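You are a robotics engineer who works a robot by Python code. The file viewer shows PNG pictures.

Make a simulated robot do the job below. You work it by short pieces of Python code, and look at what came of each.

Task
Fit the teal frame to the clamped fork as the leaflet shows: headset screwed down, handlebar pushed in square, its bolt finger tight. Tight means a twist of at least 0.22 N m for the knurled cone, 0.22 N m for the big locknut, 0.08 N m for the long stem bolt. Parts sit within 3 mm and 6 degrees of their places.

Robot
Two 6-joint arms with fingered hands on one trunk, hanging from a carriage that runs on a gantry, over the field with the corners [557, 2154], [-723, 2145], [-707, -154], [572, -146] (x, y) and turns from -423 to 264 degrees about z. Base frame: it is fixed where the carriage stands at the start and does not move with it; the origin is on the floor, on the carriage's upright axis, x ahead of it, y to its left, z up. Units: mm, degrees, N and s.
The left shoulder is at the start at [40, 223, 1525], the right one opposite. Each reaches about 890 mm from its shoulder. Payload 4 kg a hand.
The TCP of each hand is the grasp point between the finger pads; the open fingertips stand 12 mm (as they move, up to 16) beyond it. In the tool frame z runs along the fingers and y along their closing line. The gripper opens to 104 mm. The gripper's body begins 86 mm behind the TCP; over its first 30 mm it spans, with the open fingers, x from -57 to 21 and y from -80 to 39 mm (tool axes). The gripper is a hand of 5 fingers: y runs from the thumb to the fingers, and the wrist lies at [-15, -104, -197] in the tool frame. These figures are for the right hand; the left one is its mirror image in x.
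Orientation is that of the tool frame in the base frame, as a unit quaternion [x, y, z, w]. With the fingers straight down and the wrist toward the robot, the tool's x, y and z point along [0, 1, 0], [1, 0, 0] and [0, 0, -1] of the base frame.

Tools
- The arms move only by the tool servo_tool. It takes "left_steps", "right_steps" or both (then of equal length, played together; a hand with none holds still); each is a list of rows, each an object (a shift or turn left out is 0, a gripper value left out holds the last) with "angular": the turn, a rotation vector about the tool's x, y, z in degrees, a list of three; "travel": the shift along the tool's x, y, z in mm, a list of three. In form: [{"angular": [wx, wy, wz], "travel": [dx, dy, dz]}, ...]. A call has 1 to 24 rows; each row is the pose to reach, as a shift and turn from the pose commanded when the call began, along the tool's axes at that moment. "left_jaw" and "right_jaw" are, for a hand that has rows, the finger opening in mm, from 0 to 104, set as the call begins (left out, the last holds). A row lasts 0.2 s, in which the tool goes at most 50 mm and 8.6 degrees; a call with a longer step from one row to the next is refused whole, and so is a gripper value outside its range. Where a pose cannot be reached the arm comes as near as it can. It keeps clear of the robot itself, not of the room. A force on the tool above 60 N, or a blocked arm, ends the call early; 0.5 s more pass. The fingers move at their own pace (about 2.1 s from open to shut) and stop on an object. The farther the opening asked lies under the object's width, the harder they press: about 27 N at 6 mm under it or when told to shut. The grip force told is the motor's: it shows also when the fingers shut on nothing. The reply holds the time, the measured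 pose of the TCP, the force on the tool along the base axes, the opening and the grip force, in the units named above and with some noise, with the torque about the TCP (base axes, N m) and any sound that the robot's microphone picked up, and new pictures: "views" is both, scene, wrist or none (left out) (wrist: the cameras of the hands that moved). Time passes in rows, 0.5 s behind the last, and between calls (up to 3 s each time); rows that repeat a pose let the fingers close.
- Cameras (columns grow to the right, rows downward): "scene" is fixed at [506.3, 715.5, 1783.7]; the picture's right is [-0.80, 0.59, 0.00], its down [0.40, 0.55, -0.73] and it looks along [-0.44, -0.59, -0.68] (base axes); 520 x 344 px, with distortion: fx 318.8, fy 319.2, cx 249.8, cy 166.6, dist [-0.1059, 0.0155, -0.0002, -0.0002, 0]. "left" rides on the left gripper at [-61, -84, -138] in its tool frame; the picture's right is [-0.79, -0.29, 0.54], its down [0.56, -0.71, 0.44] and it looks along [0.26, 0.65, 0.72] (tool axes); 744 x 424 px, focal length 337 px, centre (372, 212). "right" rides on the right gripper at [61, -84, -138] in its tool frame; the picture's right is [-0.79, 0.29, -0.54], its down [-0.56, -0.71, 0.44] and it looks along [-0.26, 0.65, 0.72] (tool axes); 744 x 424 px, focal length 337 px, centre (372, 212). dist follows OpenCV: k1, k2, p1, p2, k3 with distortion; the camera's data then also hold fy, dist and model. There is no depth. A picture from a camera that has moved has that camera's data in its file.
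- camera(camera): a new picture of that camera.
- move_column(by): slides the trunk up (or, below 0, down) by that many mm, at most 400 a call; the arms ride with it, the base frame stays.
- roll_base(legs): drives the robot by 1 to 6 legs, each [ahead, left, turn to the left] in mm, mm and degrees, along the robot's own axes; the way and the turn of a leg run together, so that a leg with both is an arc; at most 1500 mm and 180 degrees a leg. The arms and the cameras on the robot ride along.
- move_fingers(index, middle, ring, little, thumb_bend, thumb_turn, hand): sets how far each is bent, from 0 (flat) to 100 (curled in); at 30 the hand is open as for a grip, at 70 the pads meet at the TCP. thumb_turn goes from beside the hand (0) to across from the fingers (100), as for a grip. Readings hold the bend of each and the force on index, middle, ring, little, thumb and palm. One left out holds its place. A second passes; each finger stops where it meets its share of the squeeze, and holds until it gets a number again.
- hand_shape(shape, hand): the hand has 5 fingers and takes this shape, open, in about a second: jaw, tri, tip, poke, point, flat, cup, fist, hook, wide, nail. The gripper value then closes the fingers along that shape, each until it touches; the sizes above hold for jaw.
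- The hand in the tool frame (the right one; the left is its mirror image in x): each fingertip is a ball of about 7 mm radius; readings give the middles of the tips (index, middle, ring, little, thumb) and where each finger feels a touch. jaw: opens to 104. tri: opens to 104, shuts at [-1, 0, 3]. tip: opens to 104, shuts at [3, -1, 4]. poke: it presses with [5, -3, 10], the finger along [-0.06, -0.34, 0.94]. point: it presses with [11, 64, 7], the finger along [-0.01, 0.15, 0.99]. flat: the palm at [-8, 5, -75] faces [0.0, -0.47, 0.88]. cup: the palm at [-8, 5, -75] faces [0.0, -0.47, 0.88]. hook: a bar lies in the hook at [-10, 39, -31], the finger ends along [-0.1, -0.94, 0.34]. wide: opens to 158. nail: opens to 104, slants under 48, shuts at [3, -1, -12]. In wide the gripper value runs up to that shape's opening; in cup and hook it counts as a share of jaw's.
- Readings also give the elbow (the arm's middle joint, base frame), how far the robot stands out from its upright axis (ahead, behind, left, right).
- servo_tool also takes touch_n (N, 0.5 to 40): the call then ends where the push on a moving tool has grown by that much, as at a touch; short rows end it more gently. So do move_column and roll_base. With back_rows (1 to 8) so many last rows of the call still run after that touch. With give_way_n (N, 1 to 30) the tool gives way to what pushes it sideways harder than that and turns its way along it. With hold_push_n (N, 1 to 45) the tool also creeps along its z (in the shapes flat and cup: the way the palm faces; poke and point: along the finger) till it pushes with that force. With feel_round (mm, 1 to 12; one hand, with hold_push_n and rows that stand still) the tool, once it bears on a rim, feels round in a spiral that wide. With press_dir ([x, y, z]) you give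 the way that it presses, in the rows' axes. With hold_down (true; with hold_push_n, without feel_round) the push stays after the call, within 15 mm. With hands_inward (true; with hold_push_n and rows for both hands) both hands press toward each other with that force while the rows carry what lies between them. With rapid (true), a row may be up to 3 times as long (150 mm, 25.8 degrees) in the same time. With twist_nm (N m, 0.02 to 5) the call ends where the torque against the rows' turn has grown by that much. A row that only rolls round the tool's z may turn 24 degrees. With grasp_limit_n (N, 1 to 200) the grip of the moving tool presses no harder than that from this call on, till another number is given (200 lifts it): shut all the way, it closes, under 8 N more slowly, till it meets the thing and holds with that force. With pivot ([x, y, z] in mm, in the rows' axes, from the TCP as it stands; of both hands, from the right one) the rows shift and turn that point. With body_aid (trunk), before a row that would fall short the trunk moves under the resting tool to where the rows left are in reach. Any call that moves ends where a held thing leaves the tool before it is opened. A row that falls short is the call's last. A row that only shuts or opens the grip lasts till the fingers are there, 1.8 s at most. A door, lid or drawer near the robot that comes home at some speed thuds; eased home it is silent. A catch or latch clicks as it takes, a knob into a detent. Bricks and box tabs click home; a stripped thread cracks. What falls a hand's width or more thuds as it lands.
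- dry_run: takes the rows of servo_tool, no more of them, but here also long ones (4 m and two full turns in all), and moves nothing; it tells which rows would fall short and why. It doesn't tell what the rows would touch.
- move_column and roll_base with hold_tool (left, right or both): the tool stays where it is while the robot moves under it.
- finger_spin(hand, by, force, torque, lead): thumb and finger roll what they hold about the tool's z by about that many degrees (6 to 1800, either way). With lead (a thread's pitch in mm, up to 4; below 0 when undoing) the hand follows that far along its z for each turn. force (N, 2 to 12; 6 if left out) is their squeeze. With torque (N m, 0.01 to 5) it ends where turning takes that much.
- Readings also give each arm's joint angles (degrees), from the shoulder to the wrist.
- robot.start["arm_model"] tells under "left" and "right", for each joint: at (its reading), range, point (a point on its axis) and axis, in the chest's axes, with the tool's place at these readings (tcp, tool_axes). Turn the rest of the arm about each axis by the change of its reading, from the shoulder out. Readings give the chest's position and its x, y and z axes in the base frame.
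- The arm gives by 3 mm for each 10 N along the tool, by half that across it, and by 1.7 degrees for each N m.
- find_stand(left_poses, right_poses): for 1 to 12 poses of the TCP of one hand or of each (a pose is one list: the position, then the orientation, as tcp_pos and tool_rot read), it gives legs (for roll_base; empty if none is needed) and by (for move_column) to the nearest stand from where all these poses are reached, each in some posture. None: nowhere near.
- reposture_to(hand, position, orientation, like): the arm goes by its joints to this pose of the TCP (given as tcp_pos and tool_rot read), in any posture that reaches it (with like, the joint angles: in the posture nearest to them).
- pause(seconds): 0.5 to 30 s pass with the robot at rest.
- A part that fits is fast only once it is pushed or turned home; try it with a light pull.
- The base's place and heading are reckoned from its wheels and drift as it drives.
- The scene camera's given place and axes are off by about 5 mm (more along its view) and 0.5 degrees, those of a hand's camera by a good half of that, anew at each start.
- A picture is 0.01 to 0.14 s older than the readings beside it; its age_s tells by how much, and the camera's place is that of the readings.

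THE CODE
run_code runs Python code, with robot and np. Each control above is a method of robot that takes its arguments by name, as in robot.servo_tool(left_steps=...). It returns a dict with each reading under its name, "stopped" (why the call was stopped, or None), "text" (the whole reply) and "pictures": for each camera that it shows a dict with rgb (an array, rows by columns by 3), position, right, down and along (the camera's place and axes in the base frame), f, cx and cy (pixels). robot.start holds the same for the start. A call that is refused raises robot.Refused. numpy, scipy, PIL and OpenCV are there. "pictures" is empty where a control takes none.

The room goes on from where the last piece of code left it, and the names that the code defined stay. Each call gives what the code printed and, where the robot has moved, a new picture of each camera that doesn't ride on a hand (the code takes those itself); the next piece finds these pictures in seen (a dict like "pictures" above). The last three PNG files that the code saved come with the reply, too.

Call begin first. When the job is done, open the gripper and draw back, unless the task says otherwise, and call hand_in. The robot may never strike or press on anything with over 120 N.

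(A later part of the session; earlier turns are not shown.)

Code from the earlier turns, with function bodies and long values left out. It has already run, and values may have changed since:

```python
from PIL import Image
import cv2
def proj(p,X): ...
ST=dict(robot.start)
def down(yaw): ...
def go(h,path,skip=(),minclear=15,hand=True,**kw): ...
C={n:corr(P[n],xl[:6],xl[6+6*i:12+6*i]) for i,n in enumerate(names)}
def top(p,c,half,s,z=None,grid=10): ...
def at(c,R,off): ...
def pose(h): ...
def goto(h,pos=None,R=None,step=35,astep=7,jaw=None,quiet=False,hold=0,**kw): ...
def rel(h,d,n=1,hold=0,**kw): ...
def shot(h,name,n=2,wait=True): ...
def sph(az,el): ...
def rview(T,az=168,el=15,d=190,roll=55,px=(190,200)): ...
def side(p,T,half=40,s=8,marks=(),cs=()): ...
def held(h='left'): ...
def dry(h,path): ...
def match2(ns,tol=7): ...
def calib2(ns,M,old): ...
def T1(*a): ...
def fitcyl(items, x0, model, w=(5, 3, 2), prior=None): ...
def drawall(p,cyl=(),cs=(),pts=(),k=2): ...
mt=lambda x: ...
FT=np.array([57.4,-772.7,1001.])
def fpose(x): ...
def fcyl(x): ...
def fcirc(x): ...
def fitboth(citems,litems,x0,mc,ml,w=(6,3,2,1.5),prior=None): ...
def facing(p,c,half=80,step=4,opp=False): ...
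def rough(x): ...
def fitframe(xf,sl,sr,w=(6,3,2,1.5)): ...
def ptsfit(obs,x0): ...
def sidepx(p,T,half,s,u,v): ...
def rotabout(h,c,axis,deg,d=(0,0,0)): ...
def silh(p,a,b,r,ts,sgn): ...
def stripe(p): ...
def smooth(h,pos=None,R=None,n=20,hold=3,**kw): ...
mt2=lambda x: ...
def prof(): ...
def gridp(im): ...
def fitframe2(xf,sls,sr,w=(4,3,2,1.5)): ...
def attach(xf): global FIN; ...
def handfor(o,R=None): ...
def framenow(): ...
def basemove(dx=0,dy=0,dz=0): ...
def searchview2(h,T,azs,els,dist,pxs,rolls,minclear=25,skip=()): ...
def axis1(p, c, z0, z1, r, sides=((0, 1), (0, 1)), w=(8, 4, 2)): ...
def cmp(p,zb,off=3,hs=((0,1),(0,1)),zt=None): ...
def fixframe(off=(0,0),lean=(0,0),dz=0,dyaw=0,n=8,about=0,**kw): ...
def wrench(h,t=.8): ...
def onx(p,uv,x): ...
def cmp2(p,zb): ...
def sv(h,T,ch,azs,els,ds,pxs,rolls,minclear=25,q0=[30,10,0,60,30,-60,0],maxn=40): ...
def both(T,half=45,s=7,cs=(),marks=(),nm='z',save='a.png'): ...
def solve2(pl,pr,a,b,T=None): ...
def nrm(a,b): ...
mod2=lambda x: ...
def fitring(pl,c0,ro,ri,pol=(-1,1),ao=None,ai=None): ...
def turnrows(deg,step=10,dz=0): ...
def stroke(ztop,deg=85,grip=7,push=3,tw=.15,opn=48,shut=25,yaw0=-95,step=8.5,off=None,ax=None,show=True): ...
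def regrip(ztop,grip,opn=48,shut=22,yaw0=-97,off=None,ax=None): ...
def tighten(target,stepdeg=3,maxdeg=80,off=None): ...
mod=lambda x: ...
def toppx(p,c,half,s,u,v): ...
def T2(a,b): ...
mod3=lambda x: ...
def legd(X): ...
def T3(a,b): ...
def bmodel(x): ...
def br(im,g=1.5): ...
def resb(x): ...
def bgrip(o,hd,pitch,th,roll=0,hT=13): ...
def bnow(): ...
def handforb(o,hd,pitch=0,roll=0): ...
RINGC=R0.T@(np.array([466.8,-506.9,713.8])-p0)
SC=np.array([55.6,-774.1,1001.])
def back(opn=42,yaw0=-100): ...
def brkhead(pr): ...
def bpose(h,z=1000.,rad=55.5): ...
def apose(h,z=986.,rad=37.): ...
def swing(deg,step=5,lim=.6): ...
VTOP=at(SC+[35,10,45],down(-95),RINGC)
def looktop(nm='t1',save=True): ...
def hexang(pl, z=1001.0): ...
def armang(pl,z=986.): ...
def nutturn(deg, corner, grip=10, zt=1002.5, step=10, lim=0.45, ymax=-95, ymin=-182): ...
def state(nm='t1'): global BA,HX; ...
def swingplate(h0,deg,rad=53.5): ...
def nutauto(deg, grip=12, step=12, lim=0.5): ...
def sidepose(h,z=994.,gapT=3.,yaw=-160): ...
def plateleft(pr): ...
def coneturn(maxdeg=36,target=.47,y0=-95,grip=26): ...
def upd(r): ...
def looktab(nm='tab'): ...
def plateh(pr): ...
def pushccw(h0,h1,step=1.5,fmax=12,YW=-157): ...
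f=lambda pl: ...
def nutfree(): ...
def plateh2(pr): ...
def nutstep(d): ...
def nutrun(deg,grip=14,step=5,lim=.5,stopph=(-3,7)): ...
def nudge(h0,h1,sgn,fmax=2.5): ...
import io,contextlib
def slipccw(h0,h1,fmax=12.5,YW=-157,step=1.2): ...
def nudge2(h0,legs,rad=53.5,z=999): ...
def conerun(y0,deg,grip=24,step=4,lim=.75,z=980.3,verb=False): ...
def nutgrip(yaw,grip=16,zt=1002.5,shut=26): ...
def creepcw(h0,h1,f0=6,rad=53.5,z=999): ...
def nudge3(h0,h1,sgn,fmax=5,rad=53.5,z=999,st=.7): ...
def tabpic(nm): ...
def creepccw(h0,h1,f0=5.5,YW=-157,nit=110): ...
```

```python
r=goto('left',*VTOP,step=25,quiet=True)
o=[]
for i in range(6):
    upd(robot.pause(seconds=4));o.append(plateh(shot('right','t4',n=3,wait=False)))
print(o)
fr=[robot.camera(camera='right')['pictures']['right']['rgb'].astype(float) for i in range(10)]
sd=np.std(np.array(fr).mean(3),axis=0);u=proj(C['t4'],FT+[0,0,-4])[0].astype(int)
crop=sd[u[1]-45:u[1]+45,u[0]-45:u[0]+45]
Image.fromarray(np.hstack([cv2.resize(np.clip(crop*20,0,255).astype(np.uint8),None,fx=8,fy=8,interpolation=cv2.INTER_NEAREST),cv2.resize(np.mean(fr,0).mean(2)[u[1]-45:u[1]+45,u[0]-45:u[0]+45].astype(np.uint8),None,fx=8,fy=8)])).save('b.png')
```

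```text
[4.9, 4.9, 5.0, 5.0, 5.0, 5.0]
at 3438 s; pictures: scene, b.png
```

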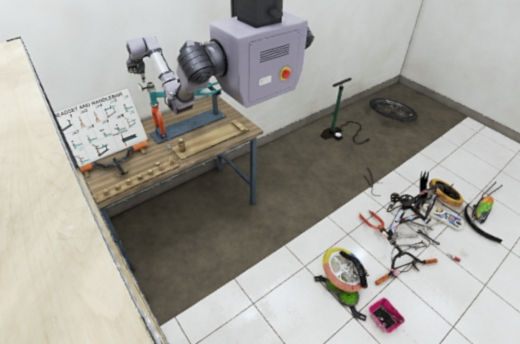

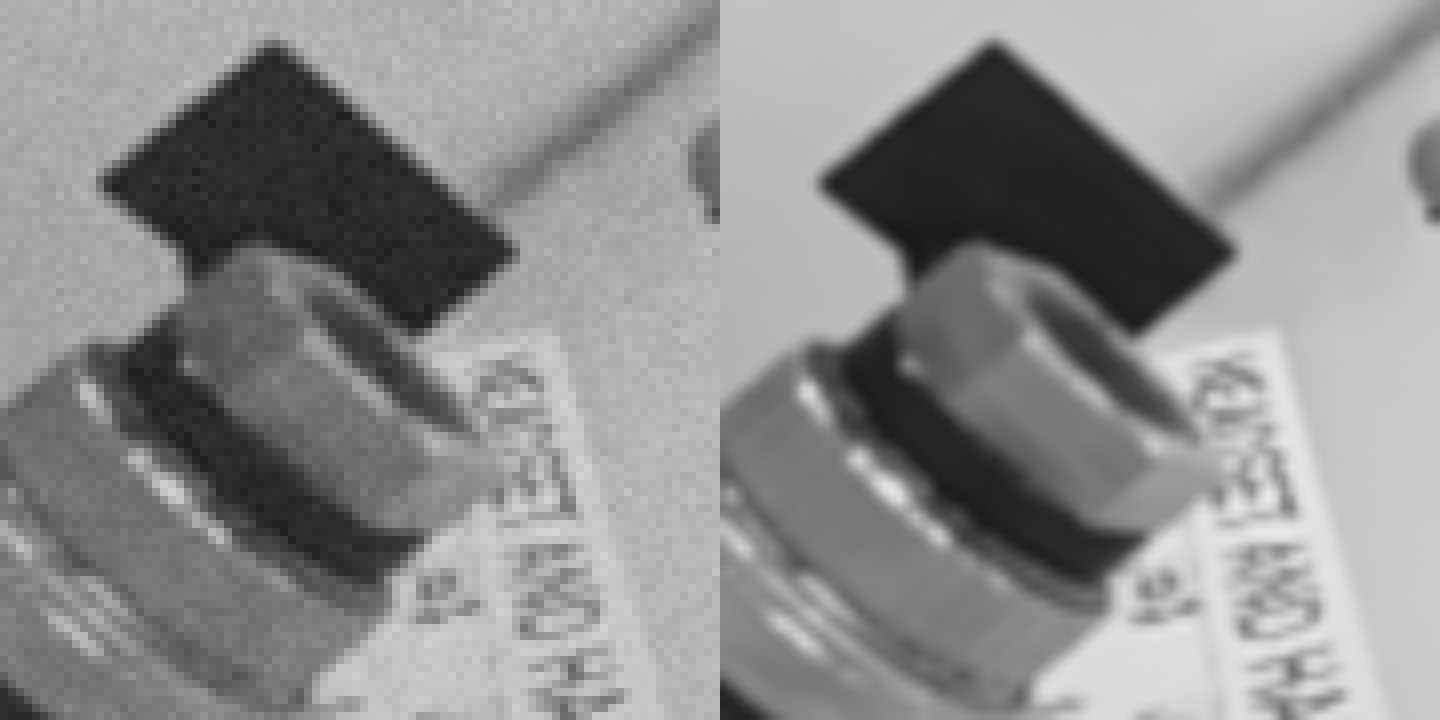

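```python
nudge3(5.0,1.6,-1,fmax=2.3,st=.6)
tabpic('tabP')
```

```text
[(0.4, 4.5), (-0.5, 4.5), (-0.4, 4.2), (0.1, 4.1), (0.1, 4.0), (0.6, 3.9), (1.1, 3.8), (1.1, 3.7), (1.5, 3.7), (2.1, 3.5), (0.3, 3.5), (0.1, 3.5), (1.4, 3.2), (1.1, 2.9), (1.8, 2.6), (1.9, 2.5), (0.7, 1.5)]
hex [  55.34 -773.57   20.97] arm [np.float64(2.5), np.float64(2.0), np.float64(2.0)]
1.4
at 3471 s; pictures: scene, a.png, b.png
```

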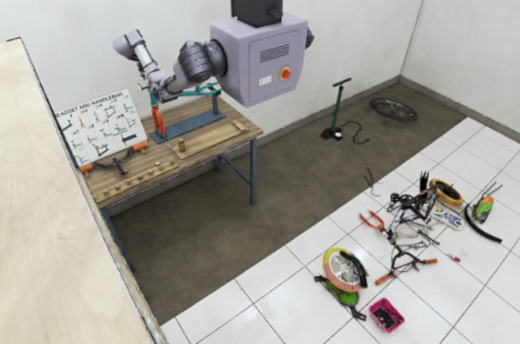

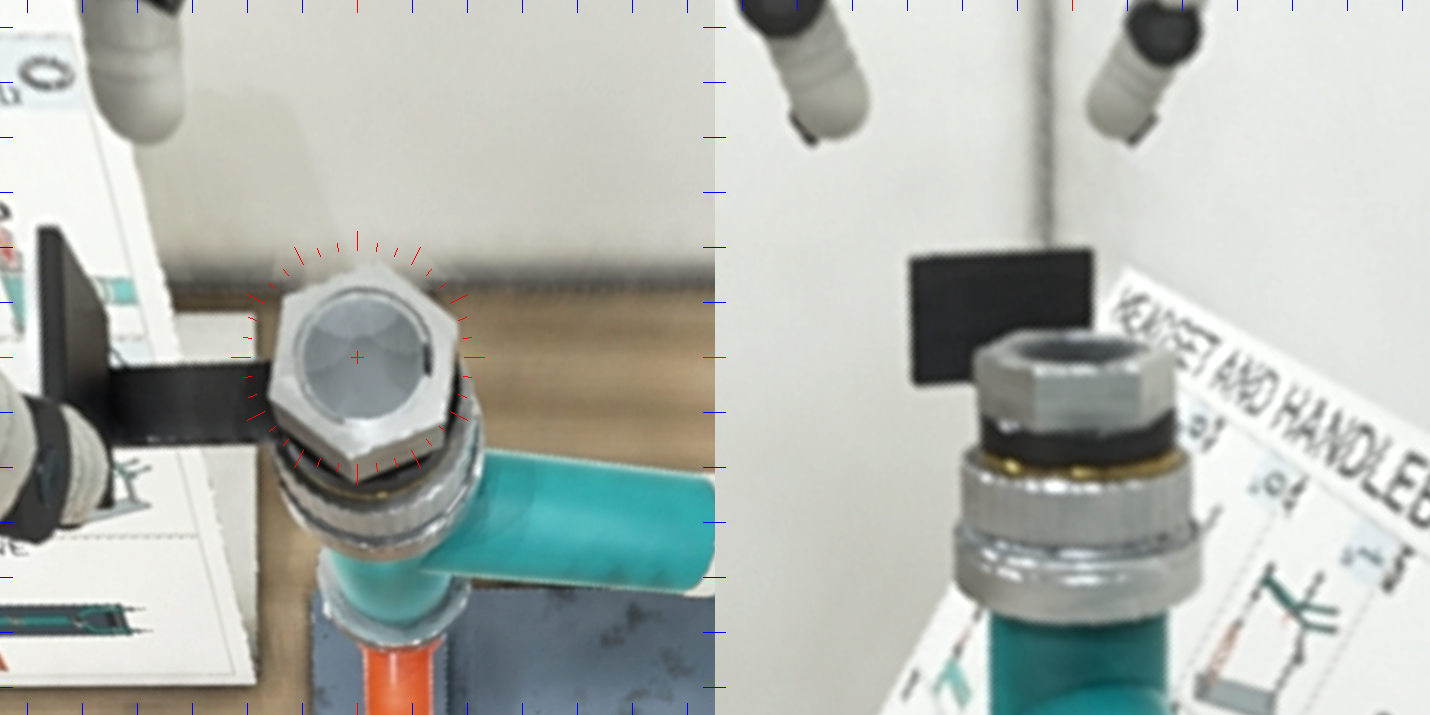

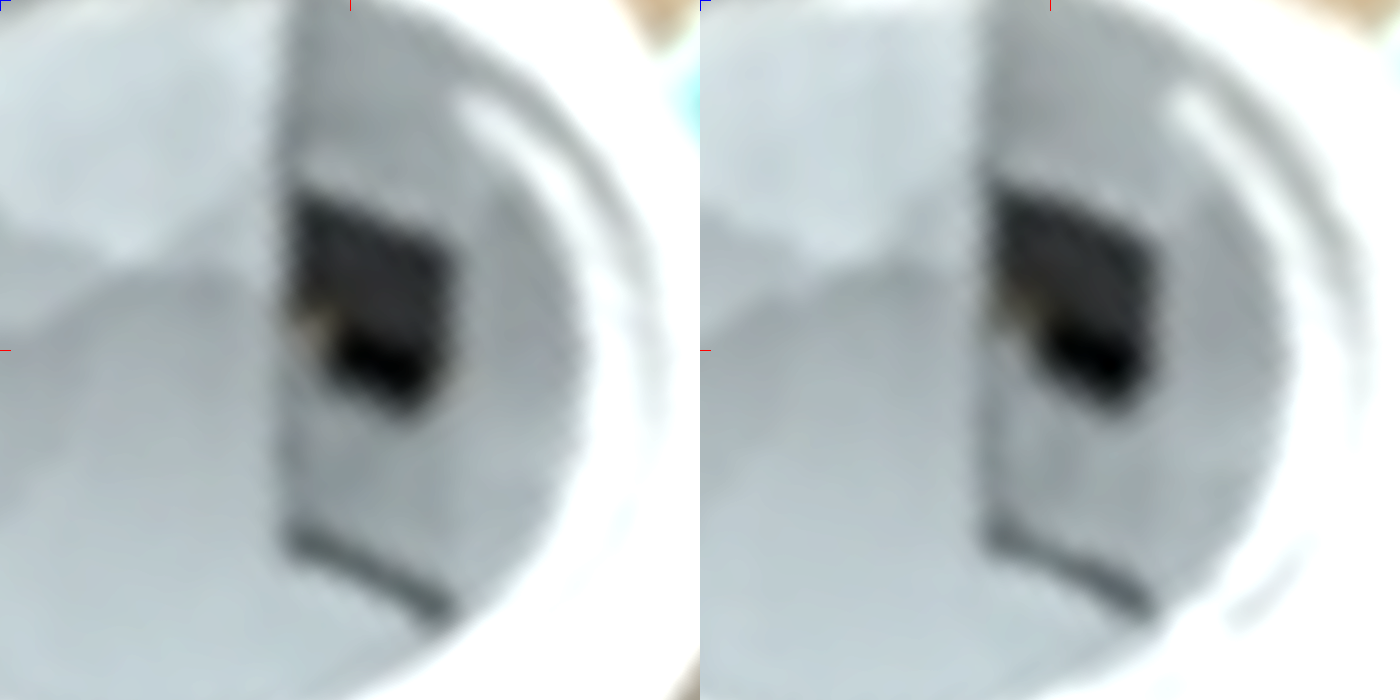

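```python
nutgrip.__defaults__=(16,1002.5,25)
HX[2]=20.
nutrun(24,grip=14,step=4,lim=.315,stopph=(-50,50))
tabpic('tabQ')
```

```text
gap 28.4 F [0.7, 1.2, 0.2] [11.8, 0.0, 0.0, 0.0, 12.7, 0.0] [[-6.7, 15.2, 4.2], None, None, None, [0.3, -15.3, 3.3]]
hand 16 [(0.13, 1.3), (0.17, 0.9), (0.27, 0.4), (0.33, 0.3)] gap 28.9
hex [  56.16 -773.86   19.71] arm [np.float64(1.5), np.float64(1.0), np.float64(1.5)]
nut moved 0 plate 0.6
at 3492 s; pictures: scene, a.png, b.png
```

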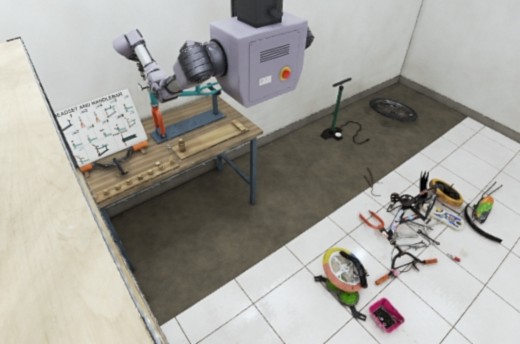

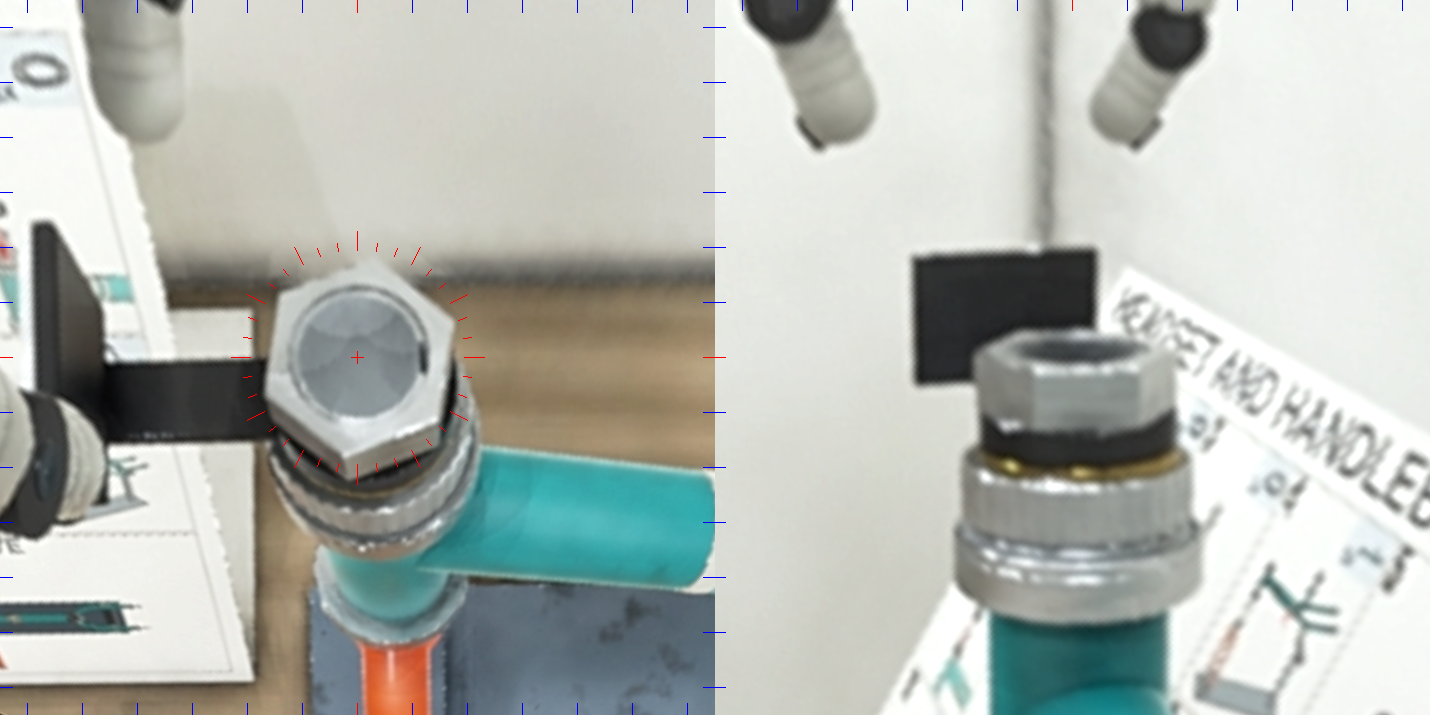

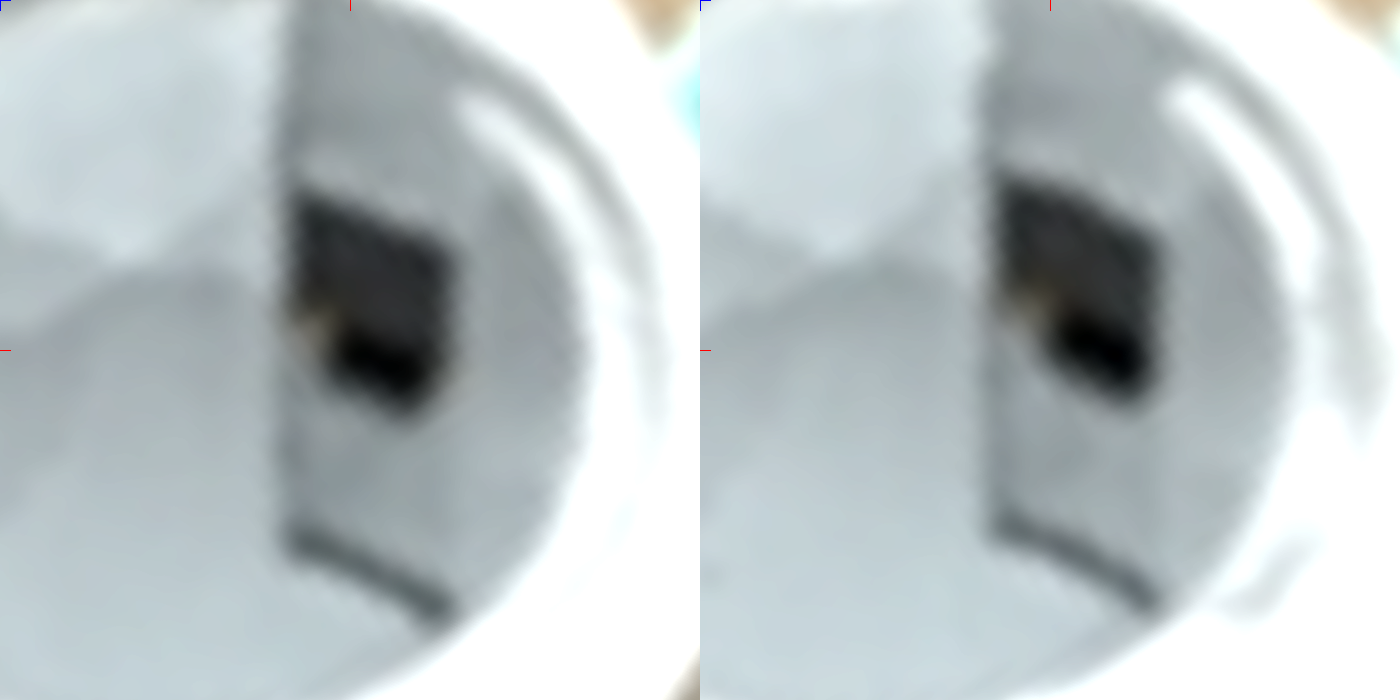

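```python
print(robot.start['arm_model']['left'])
print(pose('left'),pose('right'),ST['left_joint angles'],ST['right_joint angles'])
```

```text
{'at': [22.1, 22.74, 0.0, 85.46, 23.3, -70.89, -1.84], 'range': [[-66.0, 170.0], [-23.0, 147.0], [0.0, 0.0], [2.0, 144.0], [-164.0, 164.0], [-115.0, 115.0], [-172.0, 172.0]], 'point': [[40.0, 152.4, 0.0], [40.0, 223.0, 0.0], [75.8, 262.9, -88.2], [187.5, 356.0, -282.6], [289.7, 370.7, -278.9], [487.9, 439.7, -215.6], [521.0, 439.7, -259.5]], 'axis': [[0.0, -1.0, 0.0], [0.9265, 0.0, 0.3763], [0.0, 0.0, 0.0], [0.1455, -0.9223, -0.3582], [-0.9511, -0.0306, -0.3074], [0.0258, -0.9995, 0.0197], [-0.6022, 0.0002, 0.7983]], 'slides': [False, False, False, False, False, False, False], 'tcp': [592.4, 424.6, -412.8], 'tool_axes': [[-0.0002, 1.0, -0.0004], [1.0, 0.0002, 0.0005], [0.0005, -0.0004, -1.0]]}
(array([  57.35, -778.15, 1042.06]), array([[ 0.5 , -0.87,  0.  ],
       [-0.87, -0.5 ,  0.  ],
       [-0.  , -0.  , -1.  ]])) (array([-139.95, -806.15, 1067.78]), array([[ 0.37,  0.63,  0.68],
       [ 0.9 , -0.05, -0.43],
       [-0.24,  0.77, -0.59]])) [47.5, 3.3, 0.0, 76.6, 35.2, -101.9, -47.6] [37.5, -4.2, 0.0, 74.8, 76.8, -68.5, -79.5]
at 3492 s; pictures: none, as the robot has not moved
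```

```python
r=go('left',[(np.array([110,-740,1090.]),down(-100)),(np.array([260,-660,1020.]),down(-90)),(np.array([300,-660,880.]),down(-90))],step=35,jaw=100)
pl=shot('left','hb1',n=4)
Image.fromarray(pl['rgb'].astype(np.uint8)).resize((1488,848),Image.LANCZOS).save('a.png')
Image.fromarray(br(top(pl,[354,-660,690],220,3.4),1.1)[300:1200]).save('b.png')
```

```text
check left err 0.0 margin 12 dq 12 clear (33, 'brk', 'f4') q [  8.  30.   0.  94.  29. -65.   2.]
t 3497.3 stopped: None
  left [303.1, -661.2, 879.8] [1.0, -0.002, -0.002, 0.002] F [0.0, 0.0, -0.3] T [0.01, -0.02, 0.0] gap 97.1 gf 0.0 ff [0.1, 0.0, 0.0, 0.1, 0.0, 0.0] J [8.0, 30.6, 0.0, 93.8, 30.0, -64.1, 1.9]
at 3498 s; pictures: scene, a.png, b.png
```

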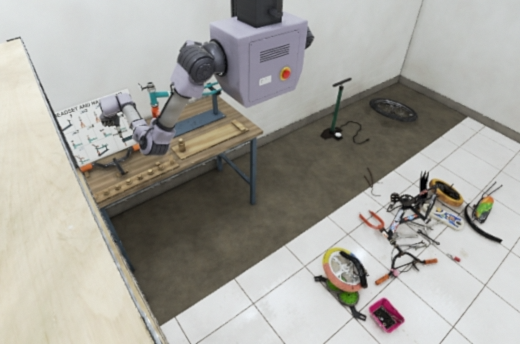

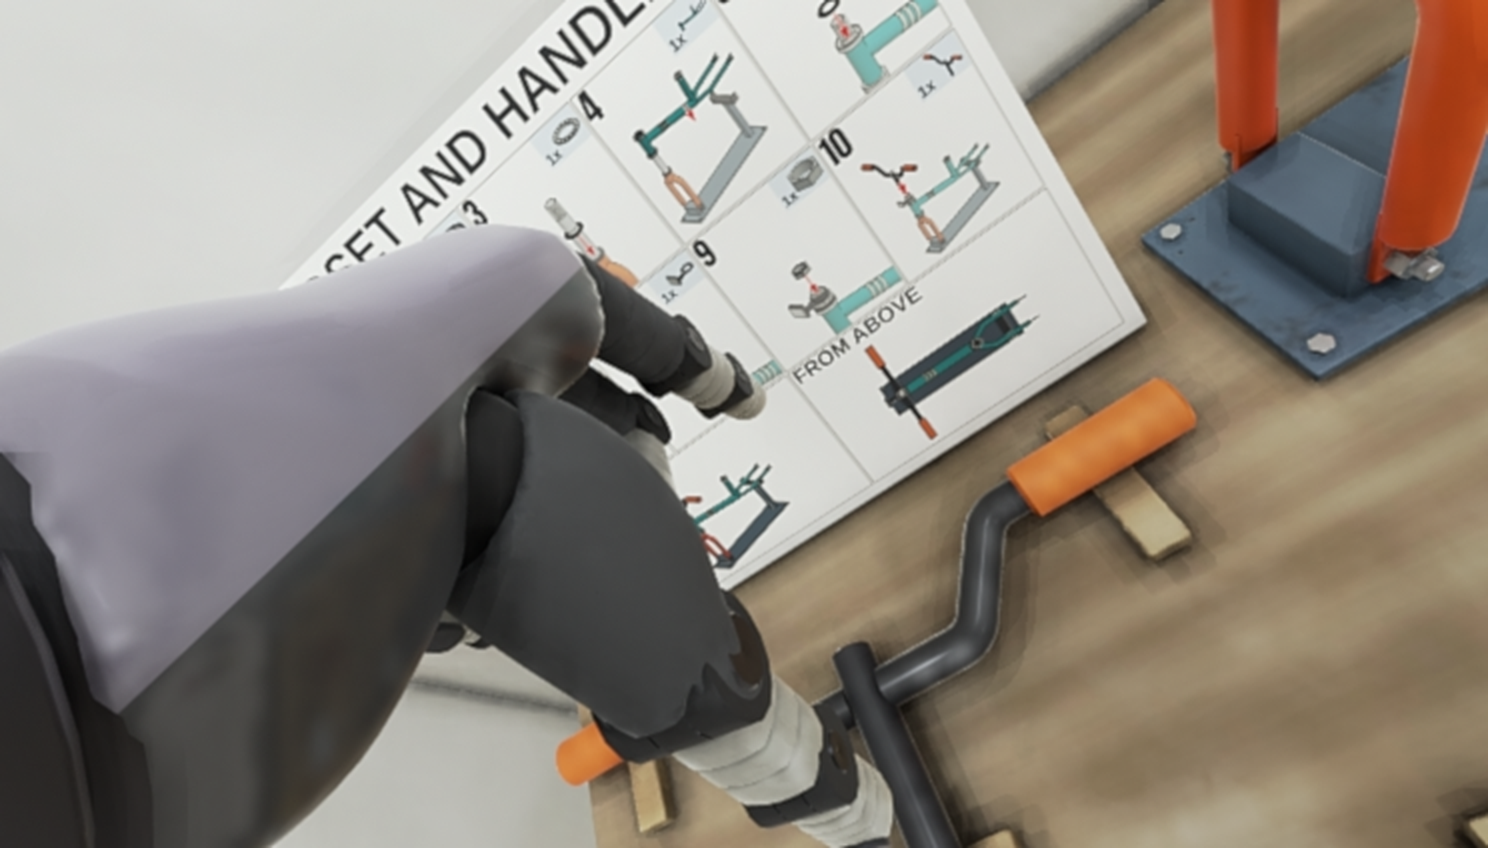

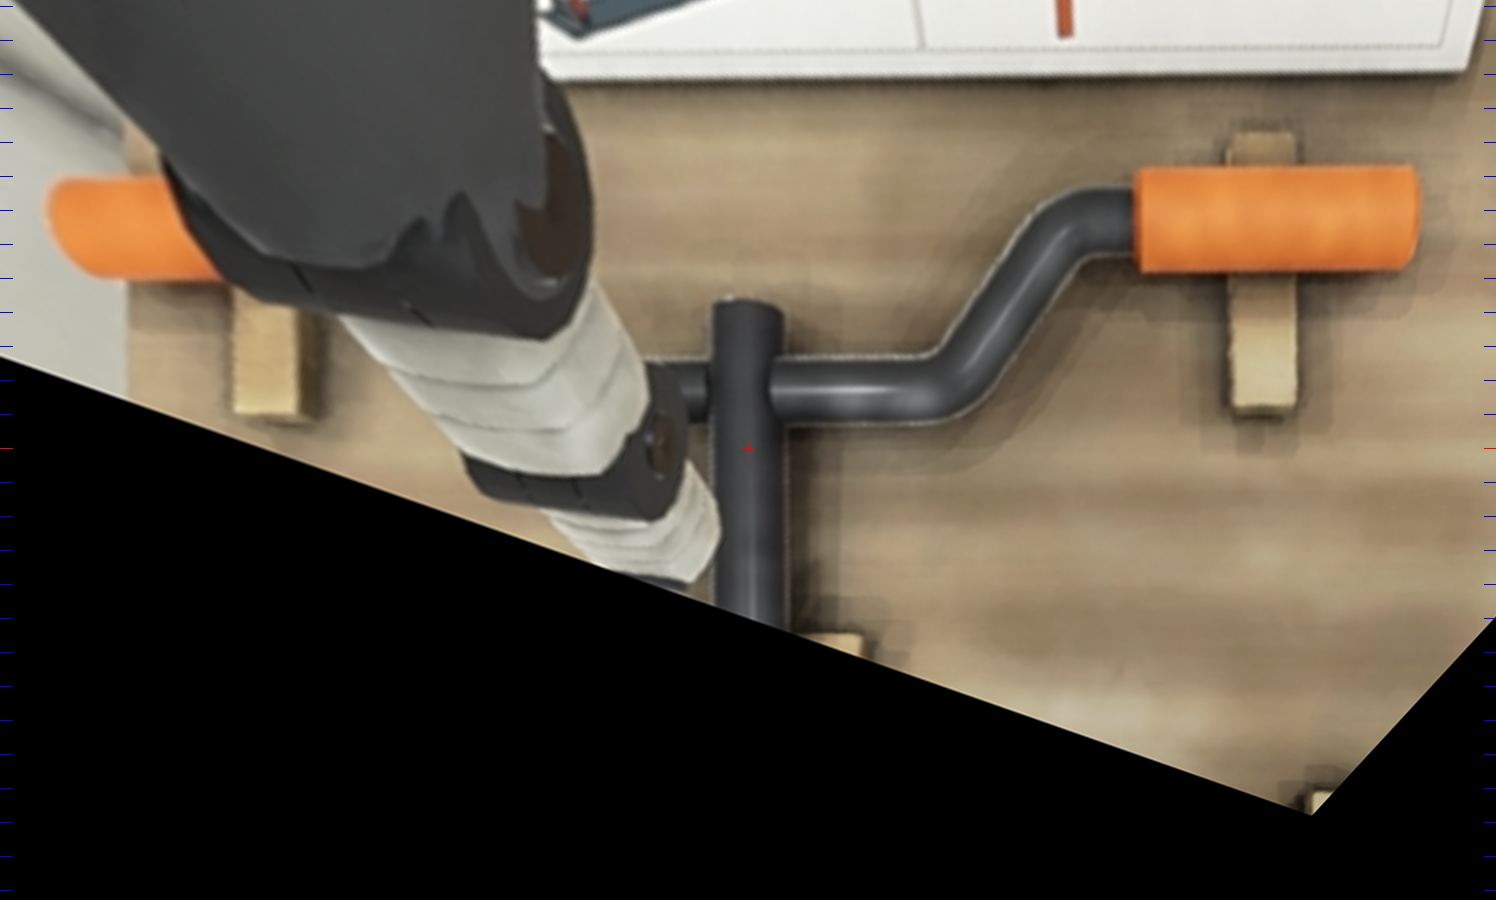

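```python
r=go('left',[(np.array([400,-610,850.]),down(-90))],step=35)
pl=shot('left','hb2',n=4)
r=go('left',[(np.array([400,-600,760.]),down(-90))],step=30)
pl3=shot('left','hb3',n=4)
Image.fromarray(pl['rgb'].astype(np.uint8)).resize((1488,848),Image.LANCZOS).save('a.png')
Image.fromarray(pl3['rgb'].astype(np.uint8)).resize((1488,848),Image.LANCZOS).save('b.png')
Image.fromarray(np.hstack([br(top(p_,[354,-635,690],85,9),1.4)[:,400:1130] for p_ in (pl,pl3)])).save('c.png')
```

```text
check left err 0.0 margin 53 dq 9 clear (116, 'shelf', 'fore') q [ -0.  45.   0.  87.  47. -50.  -3.]
t 3499.0 stopped: None
  left [400.9, -608.6, 849.1] [1.0, 0.002, -0.001, -0.001] F [-0.7, 0.1, -0.2] T [0.02, -0.01, -0.01] gap 97.1 gf 0.0 ff [0.0, 0.0, 0.1, 0.0, 0.0, 0.0] J [-0.7, 45.1, 0.0, 86.8, 46.9, -50.3, -2.8]
check left err 0.0 margin 59 dq 9 clear (46, 'bar', 'f0') q [  4.  36.   0.  71.  47. -42. -17.]
t 3500.7 stopped: None
  left [395.4, -599.8, 758.7] [1.0, 0.001, -0.001, -0.001] F [0.1, -0.1, -0.6] T [-0.01, -0.01, -0.01] gap 97.1 gf 0.0 ff [0.1, 0.0, 0.0, 0.0, 0.0, 0.0] J [3.5, 35.6, 0.0, 71.4, 46.2, -42.5, -16.0]
at 3501 s; pictures: scene, a.png, b.png, c.png
```

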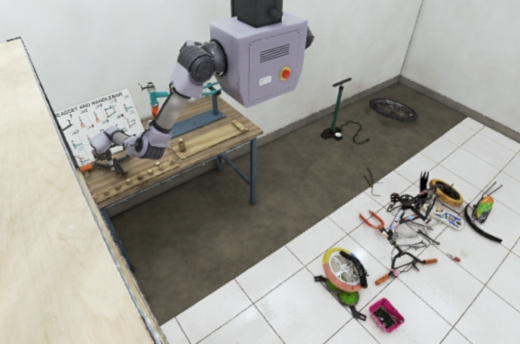

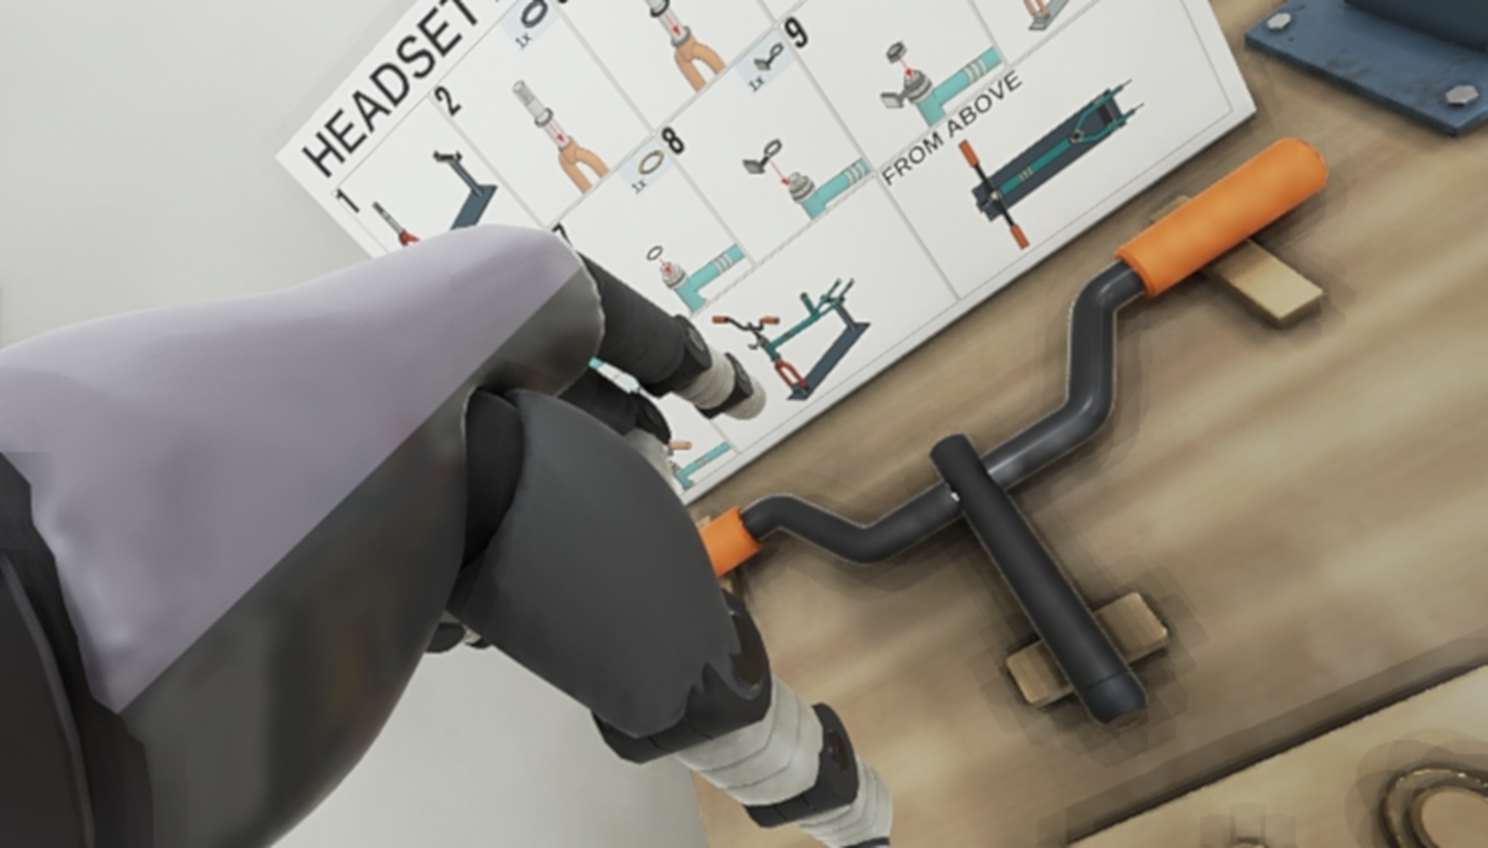

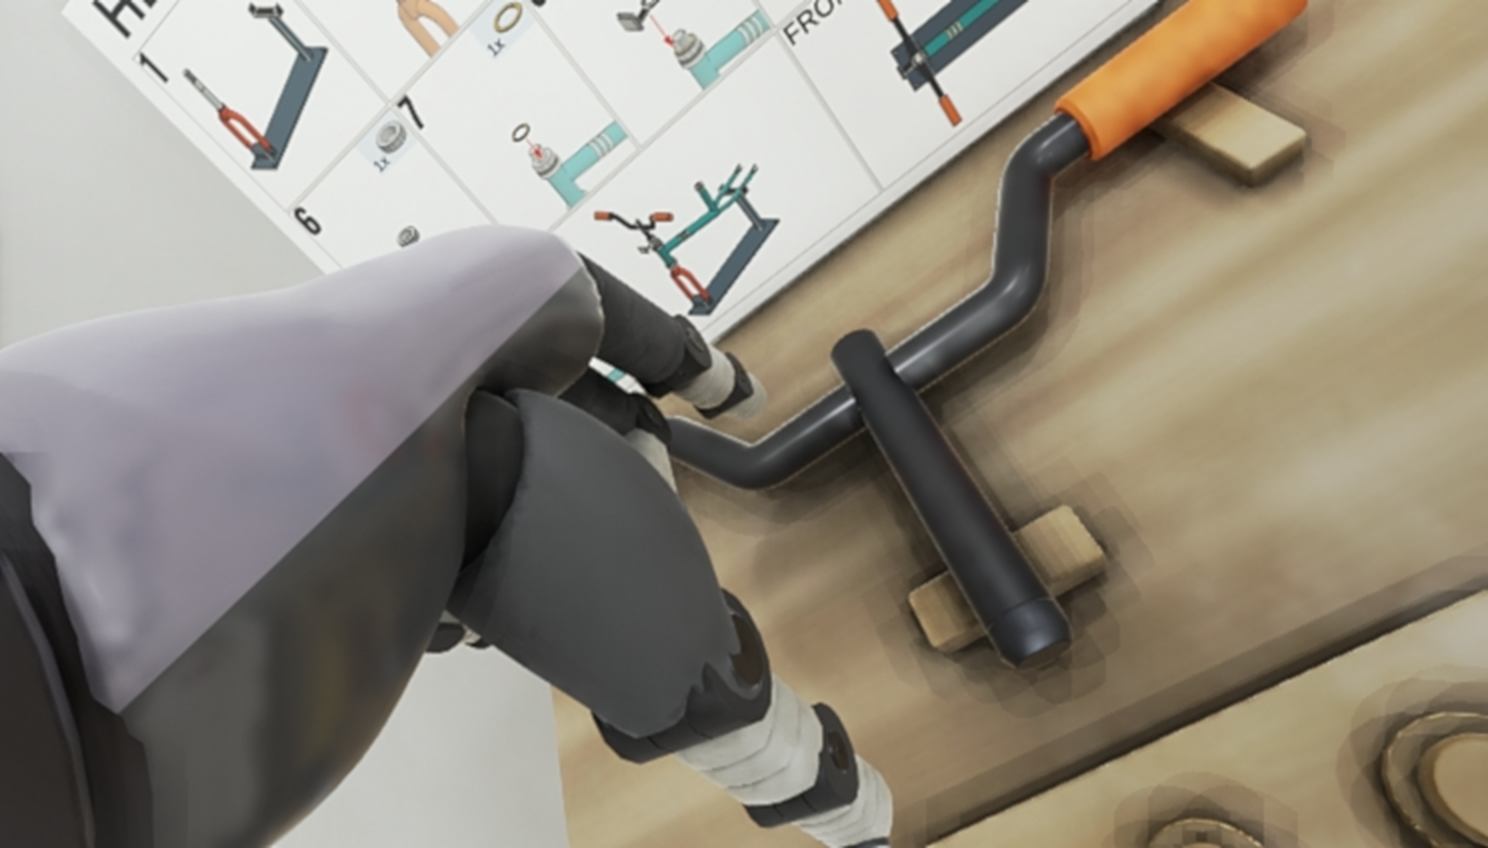

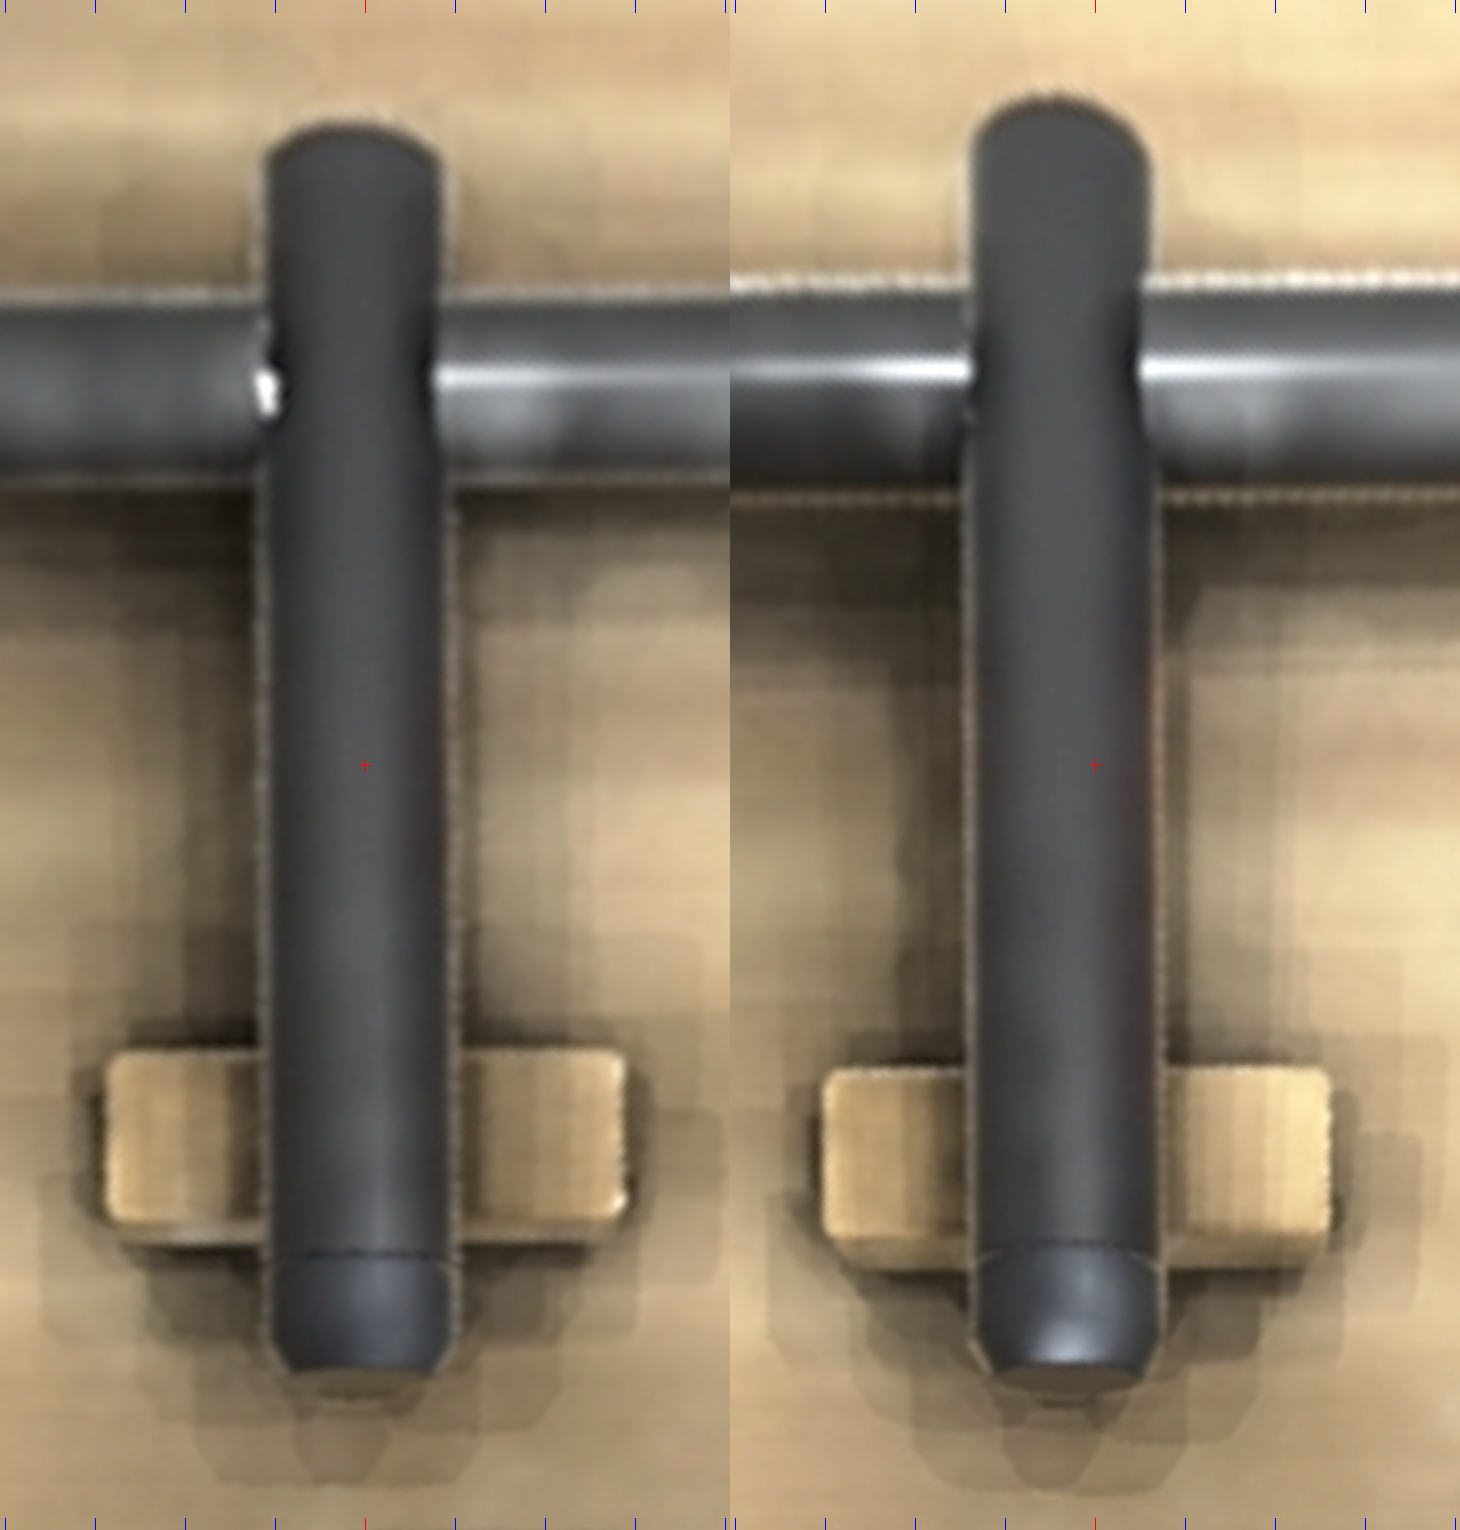

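```python
PS=[C['hb1'],C['hb2'],C['hb3']]
ts=np.linspace(0,1,25)
# stem
m=lambda x:[(np.array([x[0],-665,x[1]]),np.array([x[2],-585,x[3]]),x[4])]
it=[(p,0,ts,sg) for p in PS[1:] for sg in (1,-1)]+[(PS[0],0,ts[:8],sg) for sg in (1,-1)]
x,e=fitcyl(it,[354.5,690,354,690,10.5],m,w=(6,4,2),prior=[5,5,5,5,1]);print('stem',x,e);STEM=m(x)[0]
m=lambda x:[(np.array([340,x[0],x[1]]),np.array([305,x[2],x[3]]),x[4])]
x,e=fitcyl([(p,0,ts,sg) for p in PS for sg in (1,-1)],[-676,690,-676,690,9.8],m,w=(6,4,2),prior=[5,5,5,5,1]);print('cross -x',x,e)
m=lambda x:[(np.array([368,x[0],x[1]]),np.array([402,x[2],x[3]]),x[4])]
x,e=fitcyl([(p,0,ts,sg) for p in PS[1:] for sg in (1,-1)],[-676,690,-676,690,9.8],m,w=(6,4,2),prior=[5,5,5,5,1]);print('cross +x',x,e)
m=lambda x:[(np.array([232,x[0],x[1]]),np.array([180,x[2],x[3]]),x[4])]
x,e=fitcyl([(p,0,ts,sg) for p in PS for sg in (1,-1)],[-726,690,-726,690,14.5],m,w=(6,4,2),prior=[5,5,5,5,1]);print('grip -x',x,e)
print([p['position'] for p in PS])
Image.fromarray(np.hstack([br(top(C[k],[300,-680,690],150,5),1.3)[330:1000,:] for k in ('hb2',)])).save('a.png')
Image.fromarray(np.hstack([br(top(C[k],[300,-680,690],150,5),1.3)[330:1000,:] for k in ('hb3',)])).save('b.png')
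```

```text
stem [356.77 682.46 353.9  687.01  10.21] 0.5704859165615691
cross -x [-676.33  690.33 -676.97  689.78    8.68] 0.21694398344786453
cross +x [-673.85  693.28 -676.44  689.6     8.77] 0.20946435521432571
code85:7: RuntimeWarning: invalid value encountered in sqrt
  return X+r*(n*np.sqrt(1-s*s)-v*s)
grip -x [-727.23  689.82 -727.86  689.36   14.06] 0.0384240112257846
[array([ 242.08, -576.05, 1018.32]), array([ 340.32, -525.32,  988.37]), array([ 337.79, -516.43,  897.97])]
at 3501 s; pictures: a.png, b.png
```

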